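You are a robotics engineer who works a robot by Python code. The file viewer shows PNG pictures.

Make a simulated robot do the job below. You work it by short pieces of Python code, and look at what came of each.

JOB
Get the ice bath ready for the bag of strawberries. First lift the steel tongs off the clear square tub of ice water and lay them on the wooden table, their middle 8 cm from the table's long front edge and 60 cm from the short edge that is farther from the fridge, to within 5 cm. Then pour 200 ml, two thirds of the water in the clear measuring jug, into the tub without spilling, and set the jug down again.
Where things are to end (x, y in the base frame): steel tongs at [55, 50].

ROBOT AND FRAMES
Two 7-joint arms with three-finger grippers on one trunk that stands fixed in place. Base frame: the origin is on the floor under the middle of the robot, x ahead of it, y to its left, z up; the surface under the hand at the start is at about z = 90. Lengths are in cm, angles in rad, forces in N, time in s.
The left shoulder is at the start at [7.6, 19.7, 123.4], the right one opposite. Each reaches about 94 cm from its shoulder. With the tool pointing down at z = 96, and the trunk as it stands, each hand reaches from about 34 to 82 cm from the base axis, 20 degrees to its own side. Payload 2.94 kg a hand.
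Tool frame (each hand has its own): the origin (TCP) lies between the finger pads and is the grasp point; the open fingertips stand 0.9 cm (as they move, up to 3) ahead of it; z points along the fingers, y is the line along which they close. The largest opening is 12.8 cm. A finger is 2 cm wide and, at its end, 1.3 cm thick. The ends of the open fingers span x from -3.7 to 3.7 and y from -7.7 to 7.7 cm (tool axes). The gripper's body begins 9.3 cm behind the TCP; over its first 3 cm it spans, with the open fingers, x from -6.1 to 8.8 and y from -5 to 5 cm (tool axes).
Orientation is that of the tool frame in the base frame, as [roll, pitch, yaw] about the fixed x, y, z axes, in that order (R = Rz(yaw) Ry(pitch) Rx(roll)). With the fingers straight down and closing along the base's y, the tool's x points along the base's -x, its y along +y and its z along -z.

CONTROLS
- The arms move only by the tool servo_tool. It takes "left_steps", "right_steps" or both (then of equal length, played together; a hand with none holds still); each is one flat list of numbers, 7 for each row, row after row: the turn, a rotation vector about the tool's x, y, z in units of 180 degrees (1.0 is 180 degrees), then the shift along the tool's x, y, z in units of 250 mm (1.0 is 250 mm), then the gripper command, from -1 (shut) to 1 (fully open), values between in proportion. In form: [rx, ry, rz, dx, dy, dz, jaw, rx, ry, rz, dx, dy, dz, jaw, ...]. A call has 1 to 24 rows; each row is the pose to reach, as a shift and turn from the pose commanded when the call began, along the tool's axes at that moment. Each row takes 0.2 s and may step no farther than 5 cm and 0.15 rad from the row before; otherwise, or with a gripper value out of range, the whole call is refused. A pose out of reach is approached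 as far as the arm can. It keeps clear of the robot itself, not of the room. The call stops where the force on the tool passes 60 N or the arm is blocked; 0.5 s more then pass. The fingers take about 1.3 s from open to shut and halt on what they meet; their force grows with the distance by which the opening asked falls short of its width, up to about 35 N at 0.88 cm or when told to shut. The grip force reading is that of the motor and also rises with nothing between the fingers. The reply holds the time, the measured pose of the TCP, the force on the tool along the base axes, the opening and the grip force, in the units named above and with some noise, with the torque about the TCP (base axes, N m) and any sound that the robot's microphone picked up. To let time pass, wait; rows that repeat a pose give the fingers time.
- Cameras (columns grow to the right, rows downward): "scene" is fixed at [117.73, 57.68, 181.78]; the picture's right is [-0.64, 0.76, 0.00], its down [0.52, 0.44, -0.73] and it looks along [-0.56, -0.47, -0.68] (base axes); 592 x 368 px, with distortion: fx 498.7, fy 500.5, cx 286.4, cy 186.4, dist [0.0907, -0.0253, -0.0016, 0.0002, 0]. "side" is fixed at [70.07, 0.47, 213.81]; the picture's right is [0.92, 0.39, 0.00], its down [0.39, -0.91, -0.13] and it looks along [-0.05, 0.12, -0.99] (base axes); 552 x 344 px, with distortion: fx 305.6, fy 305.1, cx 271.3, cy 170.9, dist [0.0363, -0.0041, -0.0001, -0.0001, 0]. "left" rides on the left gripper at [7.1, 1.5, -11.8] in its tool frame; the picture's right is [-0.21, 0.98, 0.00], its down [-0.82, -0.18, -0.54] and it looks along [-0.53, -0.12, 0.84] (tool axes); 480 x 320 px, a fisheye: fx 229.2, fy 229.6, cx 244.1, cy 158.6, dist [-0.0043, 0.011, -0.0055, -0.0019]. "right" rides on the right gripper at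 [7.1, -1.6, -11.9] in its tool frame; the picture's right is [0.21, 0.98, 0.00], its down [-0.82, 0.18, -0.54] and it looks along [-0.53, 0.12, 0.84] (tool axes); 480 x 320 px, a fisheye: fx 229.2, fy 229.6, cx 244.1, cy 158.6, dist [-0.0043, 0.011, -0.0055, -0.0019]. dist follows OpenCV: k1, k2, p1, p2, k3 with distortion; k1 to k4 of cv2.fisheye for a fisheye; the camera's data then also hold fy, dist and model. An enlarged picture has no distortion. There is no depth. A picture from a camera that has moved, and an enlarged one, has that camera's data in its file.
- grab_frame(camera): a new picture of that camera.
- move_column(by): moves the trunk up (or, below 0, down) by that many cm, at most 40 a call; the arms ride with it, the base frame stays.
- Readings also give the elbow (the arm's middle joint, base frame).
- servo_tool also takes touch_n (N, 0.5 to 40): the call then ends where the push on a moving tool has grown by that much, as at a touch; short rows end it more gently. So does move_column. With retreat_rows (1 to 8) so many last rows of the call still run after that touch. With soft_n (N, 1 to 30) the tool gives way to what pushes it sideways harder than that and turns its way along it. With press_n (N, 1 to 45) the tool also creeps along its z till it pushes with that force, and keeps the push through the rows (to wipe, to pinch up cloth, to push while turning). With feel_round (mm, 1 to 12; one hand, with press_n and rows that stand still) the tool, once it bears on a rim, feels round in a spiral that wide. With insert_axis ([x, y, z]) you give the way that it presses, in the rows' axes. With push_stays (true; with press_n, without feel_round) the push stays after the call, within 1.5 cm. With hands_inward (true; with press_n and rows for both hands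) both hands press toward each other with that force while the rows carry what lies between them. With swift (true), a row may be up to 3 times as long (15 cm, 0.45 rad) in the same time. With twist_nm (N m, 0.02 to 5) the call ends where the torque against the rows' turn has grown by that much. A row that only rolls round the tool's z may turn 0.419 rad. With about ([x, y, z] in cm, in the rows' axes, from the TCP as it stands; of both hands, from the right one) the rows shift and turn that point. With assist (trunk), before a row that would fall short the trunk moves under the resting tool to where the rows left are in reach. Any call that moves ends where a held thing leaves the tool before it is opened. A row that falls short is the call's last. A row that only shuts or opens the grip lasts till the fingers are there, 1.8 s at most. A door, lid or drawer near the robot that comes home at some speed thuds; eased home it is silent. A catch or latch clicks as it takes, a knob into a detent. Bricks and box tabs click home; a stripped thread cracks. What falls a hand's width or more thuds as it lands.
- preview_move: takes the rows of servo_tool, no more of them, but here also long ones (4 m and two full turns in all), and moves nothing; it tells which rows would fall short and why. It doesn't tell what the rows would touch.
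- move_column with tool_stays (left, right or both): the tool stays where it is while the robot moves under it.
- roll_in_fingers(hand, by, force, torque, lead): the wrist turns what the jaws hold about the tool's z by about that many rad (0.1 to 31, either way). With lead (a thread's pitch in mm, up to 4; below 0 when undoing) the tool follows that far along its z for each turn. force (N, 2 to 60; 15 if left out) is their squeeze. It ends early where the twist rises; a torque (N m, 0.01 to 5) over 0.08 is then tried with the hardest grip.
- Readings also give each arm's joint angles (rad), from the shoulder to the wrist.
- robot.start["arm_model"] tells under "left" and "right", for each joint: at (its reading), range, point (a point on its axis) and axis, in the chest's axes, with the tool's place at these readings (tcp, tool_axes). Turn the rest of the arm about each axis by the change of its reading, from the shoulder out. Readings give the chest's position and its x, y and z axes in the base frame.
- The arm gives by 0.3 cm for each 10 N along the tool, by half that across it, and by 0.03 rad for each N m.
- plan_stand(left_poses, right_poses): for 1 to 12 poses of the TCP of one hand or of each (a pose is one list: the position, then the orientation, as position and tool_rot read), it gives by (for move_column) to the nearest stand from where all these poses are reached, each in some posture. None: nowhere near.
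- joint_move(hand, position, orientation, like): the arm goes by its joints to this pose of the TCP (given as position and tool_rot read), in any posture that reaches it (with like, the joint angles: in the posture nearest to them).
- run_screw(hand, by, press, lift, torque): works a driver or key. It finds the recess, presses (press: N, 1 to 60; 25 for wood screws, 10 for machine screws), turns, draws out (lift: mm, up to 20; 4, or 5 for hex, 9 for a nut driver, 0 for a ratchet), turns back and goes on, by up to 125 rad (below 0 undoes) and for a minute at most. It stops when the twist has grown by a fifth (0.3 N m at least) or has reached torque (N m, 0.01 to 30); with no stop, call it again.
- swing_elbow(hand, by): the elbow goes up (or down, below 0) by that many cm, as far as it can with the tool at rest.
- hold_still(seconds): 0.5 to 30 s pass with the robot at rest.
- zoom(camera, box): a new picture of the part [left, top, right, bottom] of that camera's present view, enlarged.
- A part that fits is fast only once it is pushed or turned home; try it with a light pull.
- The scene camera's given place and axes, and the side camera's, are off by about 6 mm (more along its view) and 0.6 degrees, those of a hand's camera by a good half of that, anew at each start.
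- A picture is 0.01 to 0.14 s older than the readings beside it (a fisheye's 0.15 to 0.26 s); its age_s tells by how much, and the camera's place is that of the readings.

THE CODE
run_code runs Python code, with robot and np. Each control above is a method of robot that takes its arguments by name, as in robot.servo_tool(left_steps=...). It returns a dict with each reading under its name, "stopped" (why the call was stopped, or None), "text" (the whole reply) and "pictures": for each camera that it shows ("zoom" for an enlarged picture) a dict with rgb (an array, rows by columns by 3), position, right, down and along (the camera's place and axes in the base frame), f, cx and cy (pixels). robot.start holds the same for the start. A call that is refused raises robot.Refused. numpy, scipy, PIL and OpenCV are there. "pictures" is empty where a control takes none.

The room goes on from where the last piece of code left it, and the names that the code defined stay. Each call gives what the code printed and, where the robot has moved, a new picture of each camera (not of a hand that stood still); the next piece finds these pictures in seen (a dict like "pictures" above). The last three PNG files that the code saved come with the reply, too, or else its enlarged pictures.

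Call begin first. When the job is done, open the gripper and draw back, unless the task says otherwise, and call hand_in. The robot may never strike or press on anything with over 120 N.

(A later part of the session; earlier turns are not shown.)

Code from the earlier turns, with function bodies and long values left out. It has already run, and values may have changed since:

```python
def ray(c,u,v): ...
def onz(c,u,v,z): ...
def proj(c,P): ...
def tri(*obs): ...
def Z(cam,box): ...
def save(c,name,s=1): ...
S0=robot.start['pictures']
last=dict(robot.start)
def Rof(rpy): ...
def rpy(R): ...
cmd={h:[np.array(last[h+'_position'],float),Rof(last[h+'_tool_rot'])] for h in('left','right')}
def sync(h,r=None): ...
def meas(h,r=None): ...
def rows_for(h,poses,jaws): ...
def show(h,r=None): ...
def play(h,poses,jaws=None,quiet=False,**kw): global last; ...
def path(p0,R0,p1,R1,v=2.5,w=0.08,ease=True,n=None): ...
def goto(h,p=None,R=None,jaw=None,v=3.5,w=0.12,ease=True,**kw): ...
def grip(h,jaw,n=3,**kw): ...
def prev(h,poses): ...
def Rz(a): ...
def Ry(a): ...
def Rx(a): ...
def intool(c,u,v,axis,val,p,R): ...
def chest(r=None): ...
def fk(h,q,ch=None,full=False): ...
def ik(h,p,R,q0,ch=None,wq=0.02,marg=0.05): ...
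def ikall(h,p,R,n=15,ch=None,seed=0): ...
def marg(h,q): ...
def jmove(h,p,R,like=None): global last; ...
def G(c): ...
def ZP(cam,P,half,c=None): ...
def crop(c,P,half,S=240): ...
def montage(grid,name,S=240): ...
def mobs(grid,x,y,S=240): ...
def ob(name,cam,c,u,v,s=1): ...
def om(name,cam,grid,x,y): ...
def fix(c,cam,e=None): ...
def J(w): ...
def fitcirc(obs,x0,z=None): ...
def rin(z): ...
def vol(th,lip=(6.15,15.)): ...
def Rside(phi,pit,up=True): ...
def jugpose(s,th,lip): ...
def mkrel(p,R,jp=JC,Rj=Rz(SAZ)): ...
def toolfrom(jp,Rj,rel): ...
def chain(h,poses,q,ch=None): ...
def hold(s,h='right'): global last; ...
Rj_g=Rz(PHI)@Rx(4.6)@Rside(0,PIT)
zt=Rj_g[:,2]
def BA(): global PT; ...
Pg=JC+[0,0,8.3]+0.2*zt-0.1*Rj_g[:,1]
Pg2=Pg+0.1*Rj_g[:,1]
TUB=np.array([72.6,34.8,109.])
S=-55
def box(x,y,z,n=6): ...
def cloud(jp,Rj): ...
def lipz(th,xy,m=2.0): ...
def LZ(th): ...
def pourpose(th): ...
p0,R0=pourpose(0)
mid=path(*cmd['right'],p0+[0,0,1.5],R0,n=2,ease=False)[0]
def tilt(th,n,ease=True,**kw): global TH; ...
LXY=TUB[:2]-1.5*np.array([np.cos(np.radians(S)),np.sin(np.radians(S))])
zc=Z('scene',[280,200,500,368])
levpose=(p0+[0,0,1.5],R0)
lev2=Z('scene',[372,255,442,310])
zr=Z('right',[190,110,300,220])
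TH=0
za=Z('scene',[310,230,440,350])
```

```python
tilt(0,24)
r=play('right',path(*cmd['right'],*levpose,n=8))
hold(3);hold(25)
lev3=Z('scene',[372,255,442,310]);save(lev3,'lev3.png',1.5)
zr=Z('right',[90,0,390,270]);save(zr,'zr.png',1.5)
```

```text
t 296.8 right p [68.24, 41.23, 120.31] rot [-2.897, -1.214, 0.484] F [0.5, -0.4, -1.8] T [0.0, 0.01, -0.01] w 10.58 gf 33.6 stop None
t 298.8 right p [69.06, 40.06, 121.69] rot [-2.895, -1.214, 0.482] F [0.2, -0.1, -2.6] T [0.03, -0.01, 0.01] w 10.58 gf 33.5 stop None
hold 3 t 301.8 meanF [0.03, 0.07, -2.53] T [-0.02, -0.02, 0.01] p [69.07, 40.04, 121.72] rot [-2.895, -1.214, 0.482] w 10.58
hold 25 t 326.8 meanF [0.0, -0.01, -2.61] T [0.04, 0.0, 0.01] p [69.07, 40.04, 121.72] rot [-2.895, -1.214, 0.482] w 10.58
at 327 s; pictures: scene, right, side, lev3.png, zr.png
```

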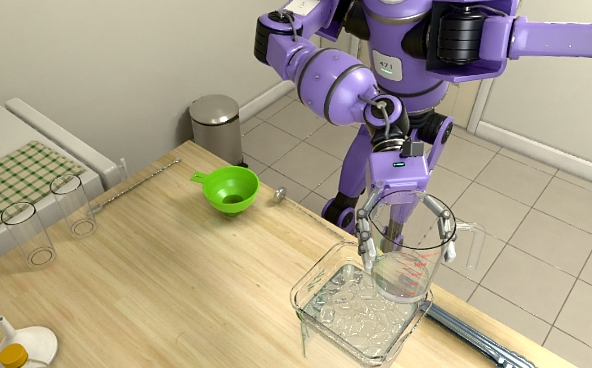

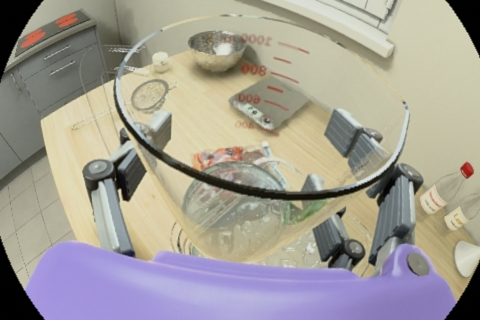

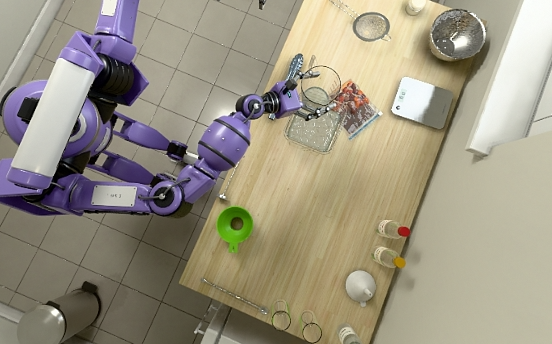

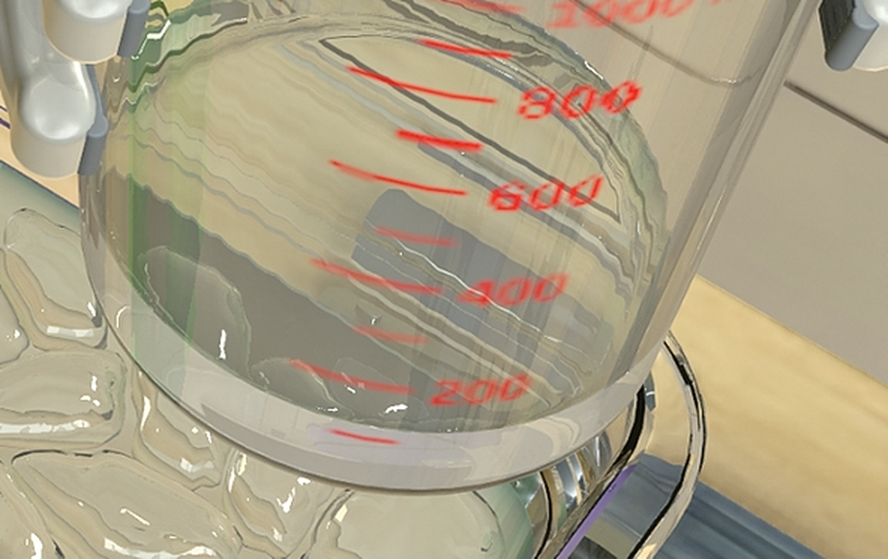

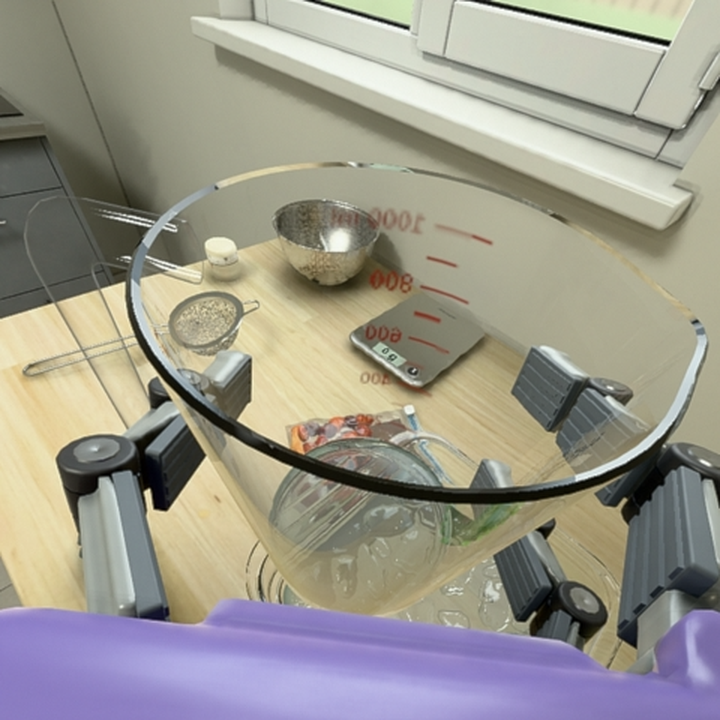

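```python
r=play('right',path(*cmd['right'],*mid,n=20))
r=play('right',path(*cmd['right'],Pg2+[0,0,24],Rj_g,n=20))
r=play('right',path(*cmd['right'],Pg2+[0,0,11],Rj_g,n=12))
print(r['right_joint angles'],r['right_elbow'])
zs=Z('side',[215,225,345,335]);save(zs,'zs.png',1.5)
```

```text
t 331.2 right p [77.58, 10.85, 122.26] rot [-2.916, -1.213, 0.296] F [-0.2, -0.8, -2.6] T [0.01, 0.01, -0.02] w 10.58 gf 33.6 stop None
t 335.7 right p [85.9, -18.26, 122.33] rot [-2.913, -1.218, 0.085] F [1.4, 0.3, -2.7] T [-0.03, -0.02, -0.03] w 10.58 gf 33.9 stop None
t 338.4 right p [85.76, -18.09, 109.45] rot [-2.911, -1.218, 0.084] F [0.1, -0.7, -2.4] T [0.01, -0.02, 0.0] w 10.58 gf 33.1 stop None
[1.665, 1.178, -1.326, 1.463, 0.497, -0.354, -1.878] [36.6, -43.14, 123.87]
at 338 s; pictures: scene, right, side, zs.png
```

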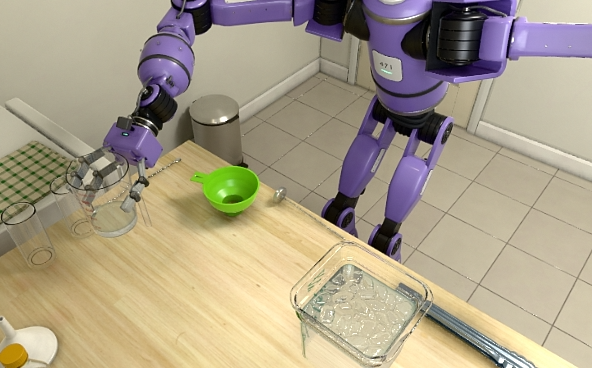

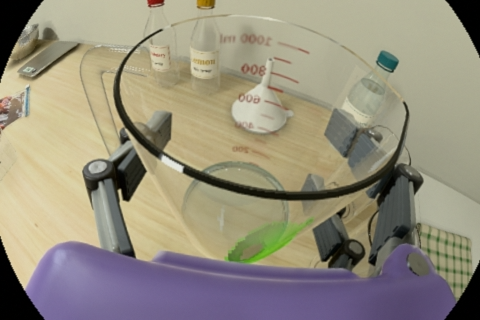

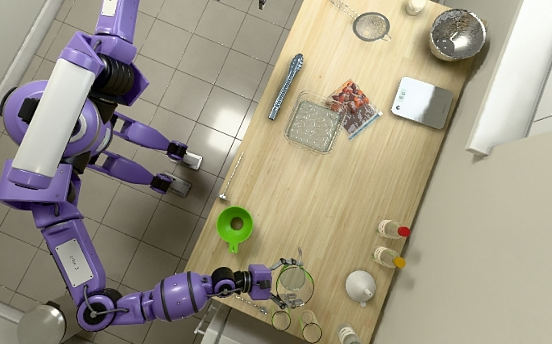

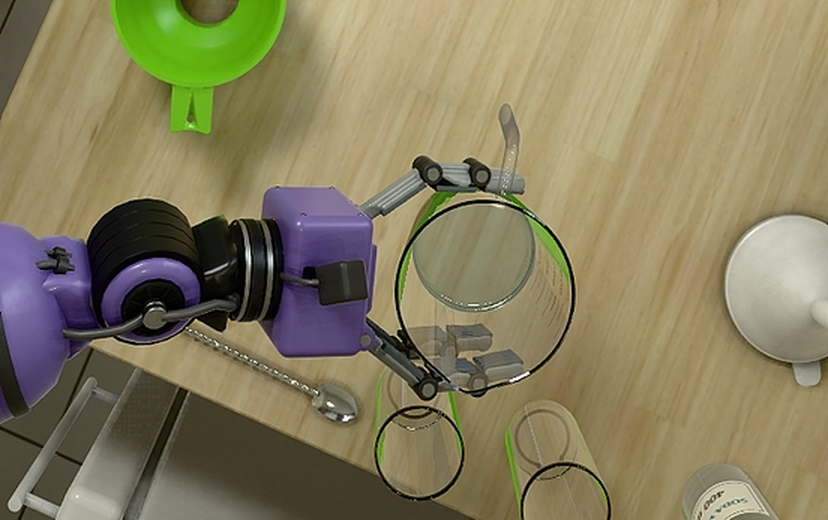

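```python
r=play('right',path(*cmd['right'],Pg2+[0,0,1.3],Rj_g,n=12))
r=goto('right',Pg2+[0,0,-0.6],Rj_g,v=0.1,ease=False,touch_n=3.0)
hold(2)
zc=Z('scene',[60,150,200,280]);save(zc,'zc.png',1.5)
```

```text
t 341.2 right p [85.95, -18.12, 99.67] rot [-2.911, -1.218, 0.084] F [-0.2, 0.0, -2.7] T [0.01, 0.01, 0.0] w 10.58 gf 33.6 stop None
t 344.9 right p [85.83, -18.24, 98.25] rot [-2.917, -1.216, 0.09] F [0.3, -0.3, 0.3] T [-0.1, 0.03, -0.01] w 10.58 gf 33.7 stop stopped in row 16 (right hand): the force on the tool changed by as much as was asked; the commanded pose now lies on the row's line, as far along as the tool got
time_s: 344.9
left_position: [34.08, 59.9, 121.88]
left_tool_rot: [3.141, 0.0, -1.572]
left_ft_force: [0.1, 0.3, -0.4]
left_torque: [-0.01, -0.04, -0.01]
left_grip_width: 12.8
left_gripper_force: 0.1
left_joint angles: [2.234, 2.248, -1.492, 1.655, -1.353, 1.93, -1.66]
left_elbow: [3.14, 54.11, 132.99]
right_position: [85.83, -18.24, 98.25]
right_tool_rot: [-2.917, -1.216, 0.09]
right_ft_force: [0.3, -0.3, 0.3]
right_torque: [-0.1, 0.03, -0.01]
right_grip_width: 10.58
right_gripper_force: 33.7
right_joint angles: [1.407, 1.035, -1.152, 1.339, 0.199, -0.293, -1.785]
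right_elbow: [36.45, -41.79, 115.08]
right joints allow a turn about the tool's z of: [6.283, -2.967]
trunk travel left (down, up): [-44.9, 9.8]
chest position: [4.36, 0.01, 124.25]
chest axes: [[0.9107, 0.0, -0.4131], [0.0, 1.0, 0.0], [0.4131, 0.0, 0.9107]]
stopped in row 16 (right hand): the force on the tool changed by as much as was asked; the commanded pose now lies on the row's line, as far along as the tool got
hold 2 t 346.9 meanF [0.56, 0.08, 0.37] T [-0.12, 0.03, 0.04] p [85.6, -18.12, 98.35] rot [-2.923, -1.215, 0.094] w 10.58
at 347 s; pictures: scene, right, side, zc.png
```

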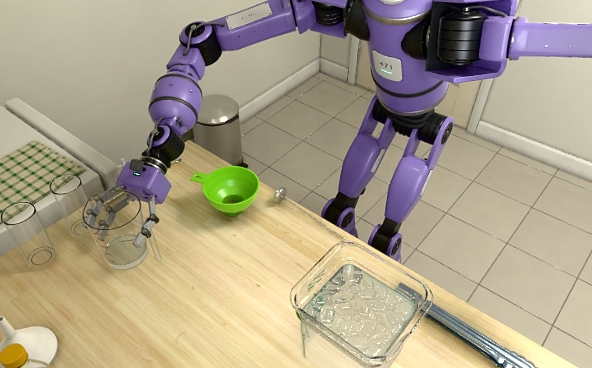

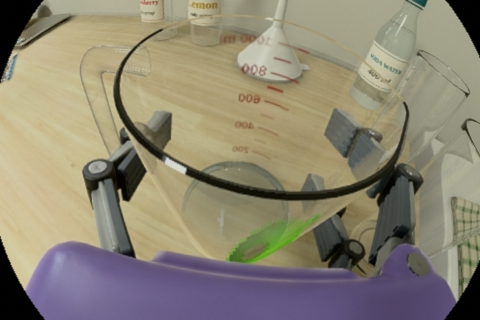

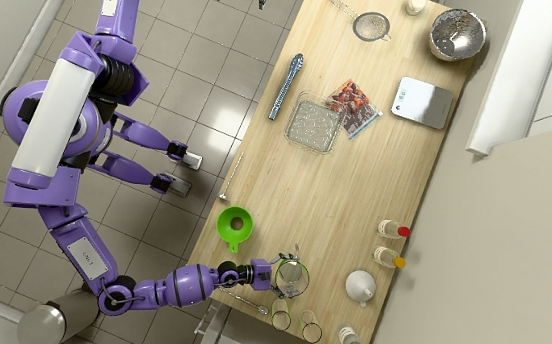

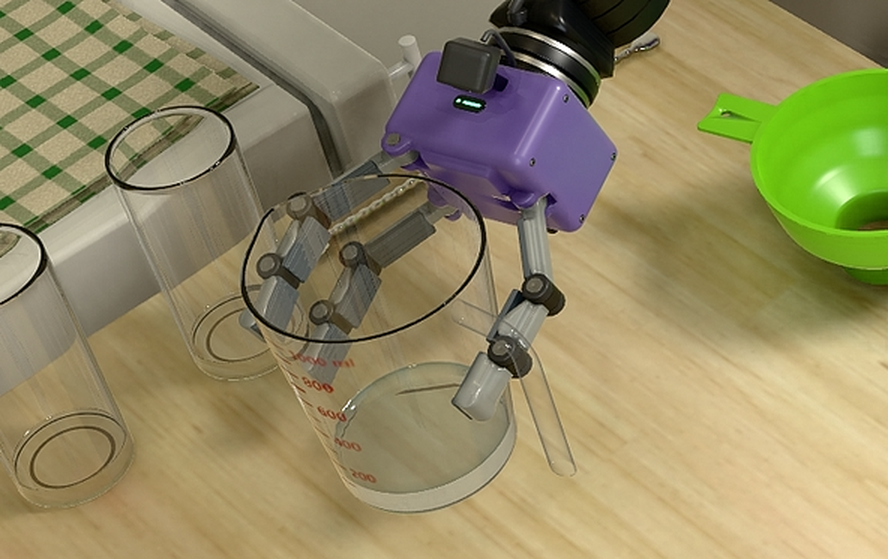

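```python
ws=(10.0,10.4,10.8,11.3,11.8,12.3,12.8,12.8)
r=play('right',[tuple(cmd['right'])]*len(ws),[J(w) for w in ws])
hold(1)
if last['right_grip_width']>12.5:
    r=goto('right',Pg-9*zt,Rj_g,v=0.45,ease=False,touch_n=3)
zc=Z('scene',[60,150,200,280]);save(zc,'zc.png',1.5)
zr100=Z('right',[130,40,370,280]);save(zr100,'zr.png',2)
```

```text
t 349.6 right p [85.6, -18.07, 98.34] rot [-2.919, -1.212, 0.086] F [0.9, 0.6, -1.1] T [0.01, 0.03, 0.01] w 12.78 gf 0.0 stop None
hold 1 t 350.6 meanF [0.07, 0.08, -0.03] T [0.0, -0.01, -0.03] p [85.73, -18.13, 98.3] rot [-2.919, -1.212, 0.084] w 12.78
t 355.3 right p [77.89, -20.6, 101.46] rot [-2.899, -1.209, 0.066] F [-0.7, 0.5, 0.2] T [-0.02, 0.01, 0.0] w 12.78 gf 0.1 stop None
at 355 s; pictures: scene, right, side, zc.png, zr.png
```

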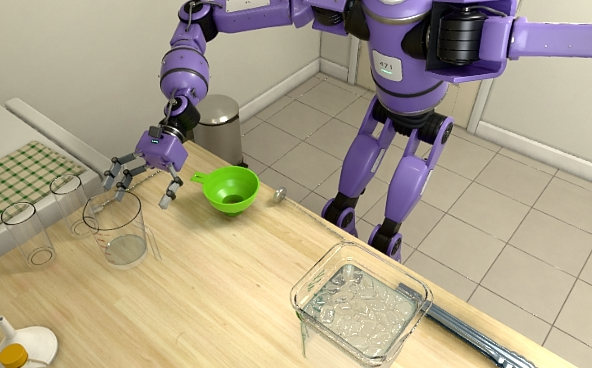

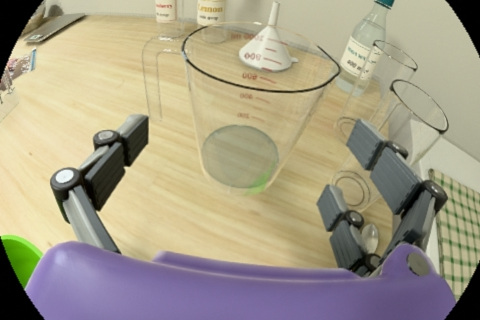

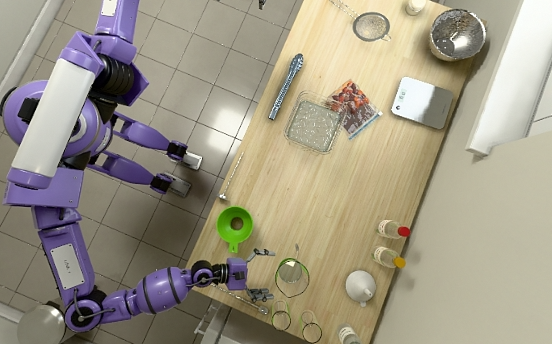

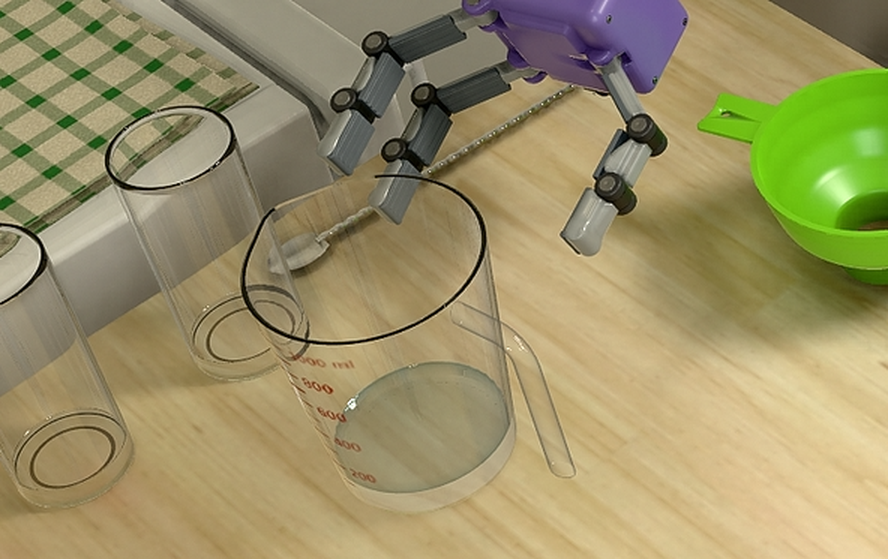

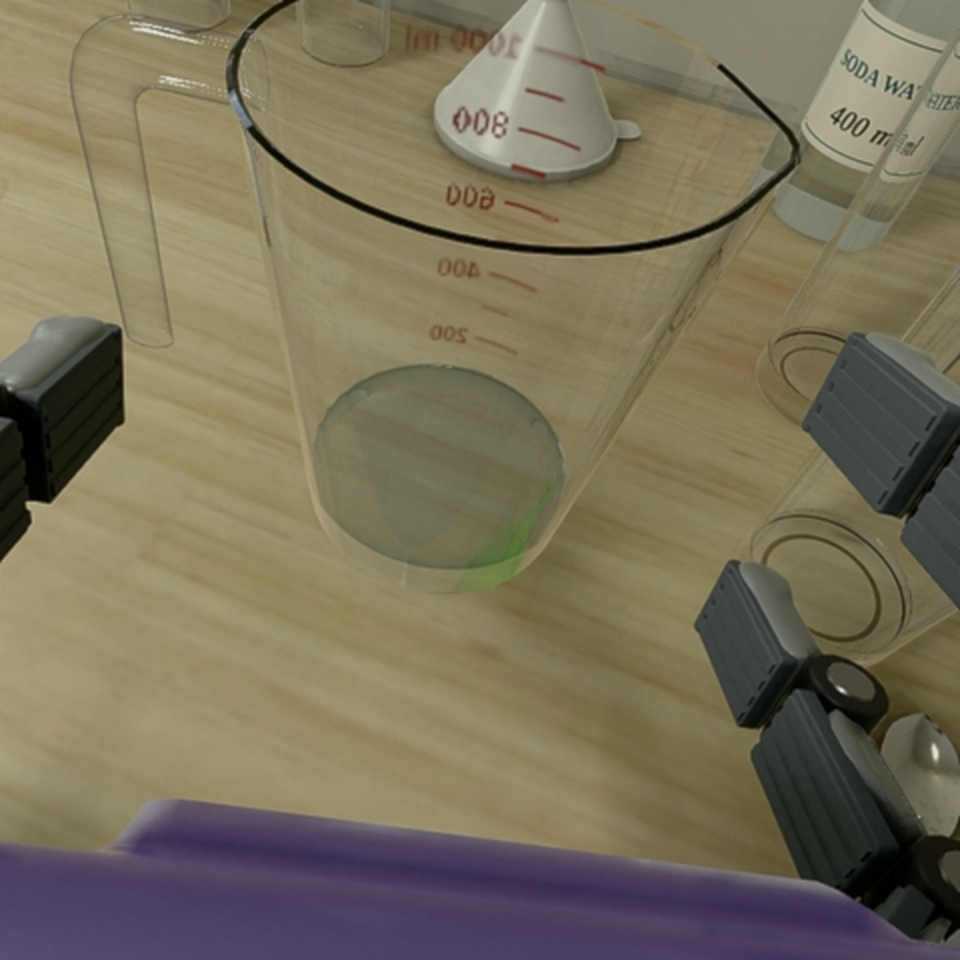

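```python
r=goto('right',Pg-11*zt+[0,0,10],Rj_g,v=2)
r=goto('right',[68,-23,124],Rj_g,v=3)
hold(2)
a=Z('side',[255,65,395,175]);b=Z('scene',[270,215,540,368]);save(a,'a.png',1.5);save(b,'b.png',1.8)
n1,n2=G('side'),G('scene')
im=np.zeros((344+368,592*2,3),np.uint8)
im[:344,:552]=S0['side']['rgb'];im[:344,592:592+552]=n1['rgb'];im[344:,:592]=S0['scene']['rgb'];im[344:,592:]=n2['rgb'];save(im,'cmp.png')
```

```text
t 357.6 right p [76.01, -21.16, 112.04] rot [-2.899, -1.209, 0.066] F [-0.3, -1.0, -0.2] T [0.03, -0.02, -0.01] w 12.78 gf 0.1 stop None
t 359.6 right p [67.97, -22.88, 124.01] rot [-2.9, -1.209, 0.068] F [0.5, -0.8, 0.3] T [-0.01, 0.01, 0.01] w 12.78 gf 0.1 stop None
hold 2 t 361.6 meanF [-0.02, -0.09, -0.1] T [-0.01, -0.02, 0.02] p [67.99, -22.85, 124.0] rot [-2.899, -1.209, 0.068] w 12.78
at 362 s; pictures: scene, right, side, a.png, b.png, cmp.png
```

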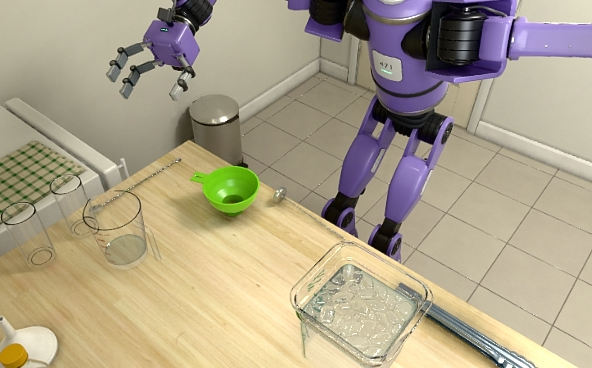

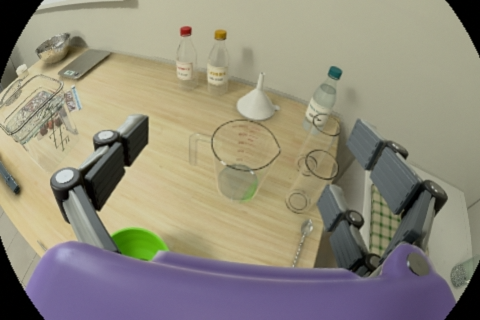

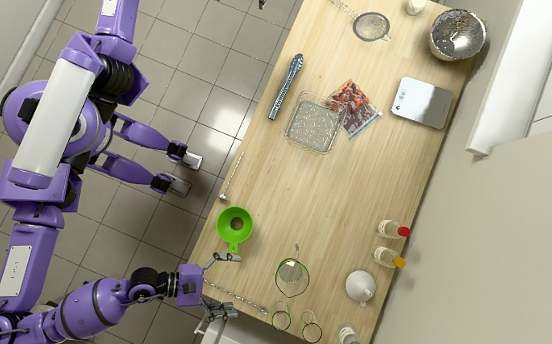

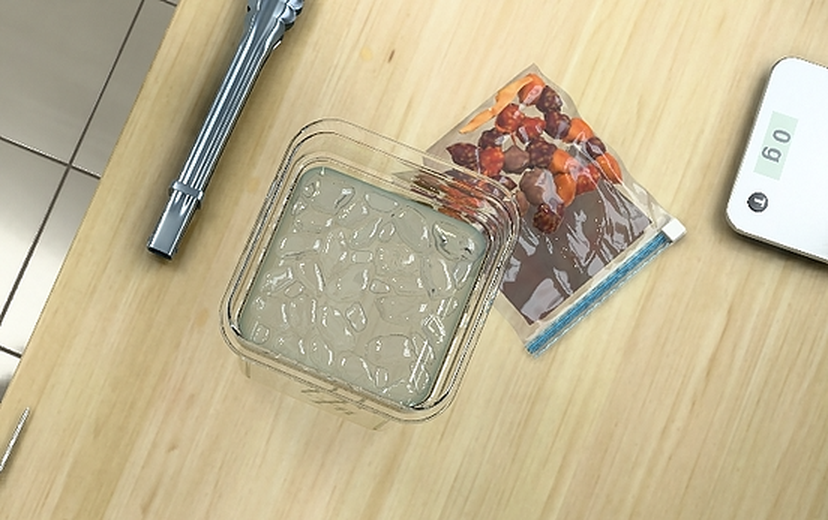

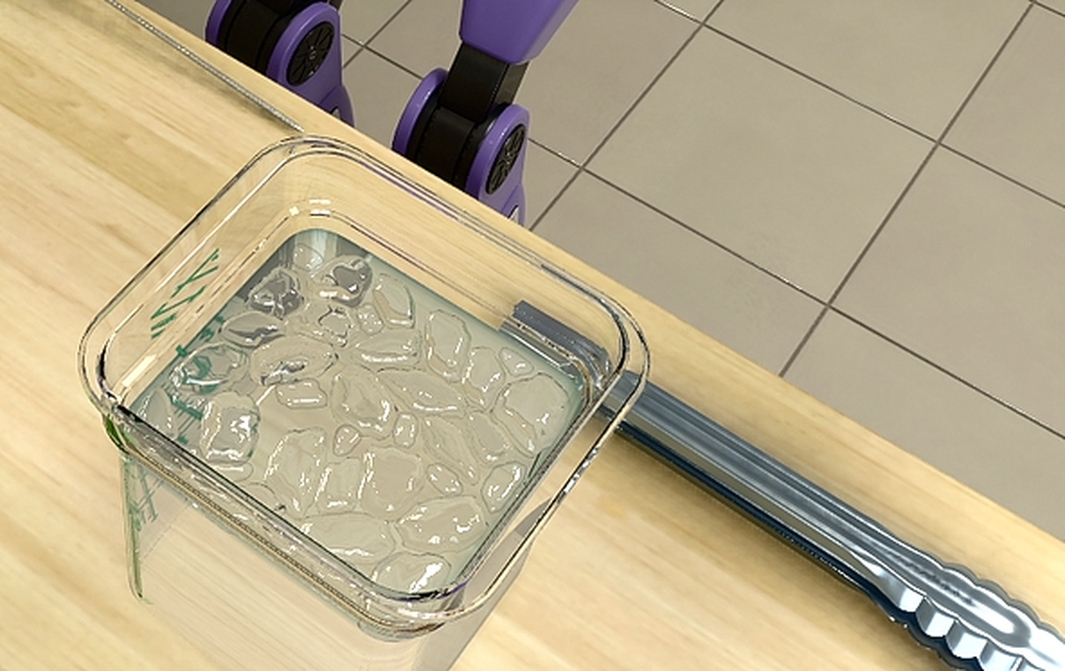

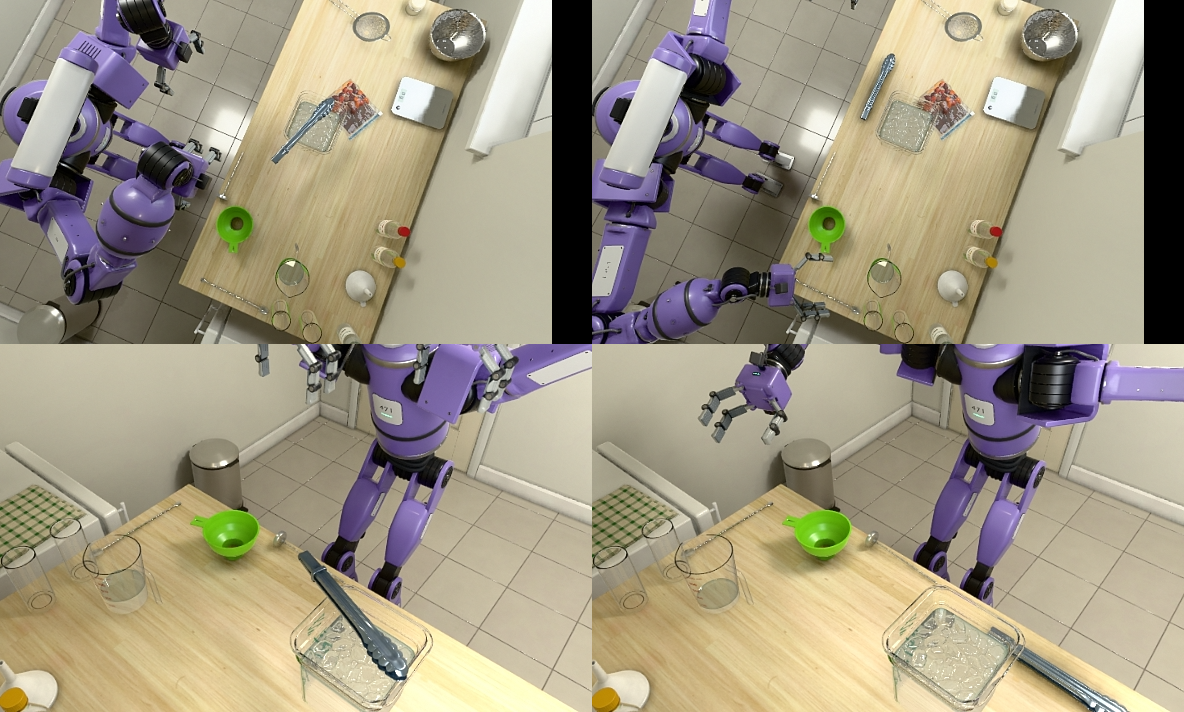

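Request:
hand_in()

```text
Handed in.
```

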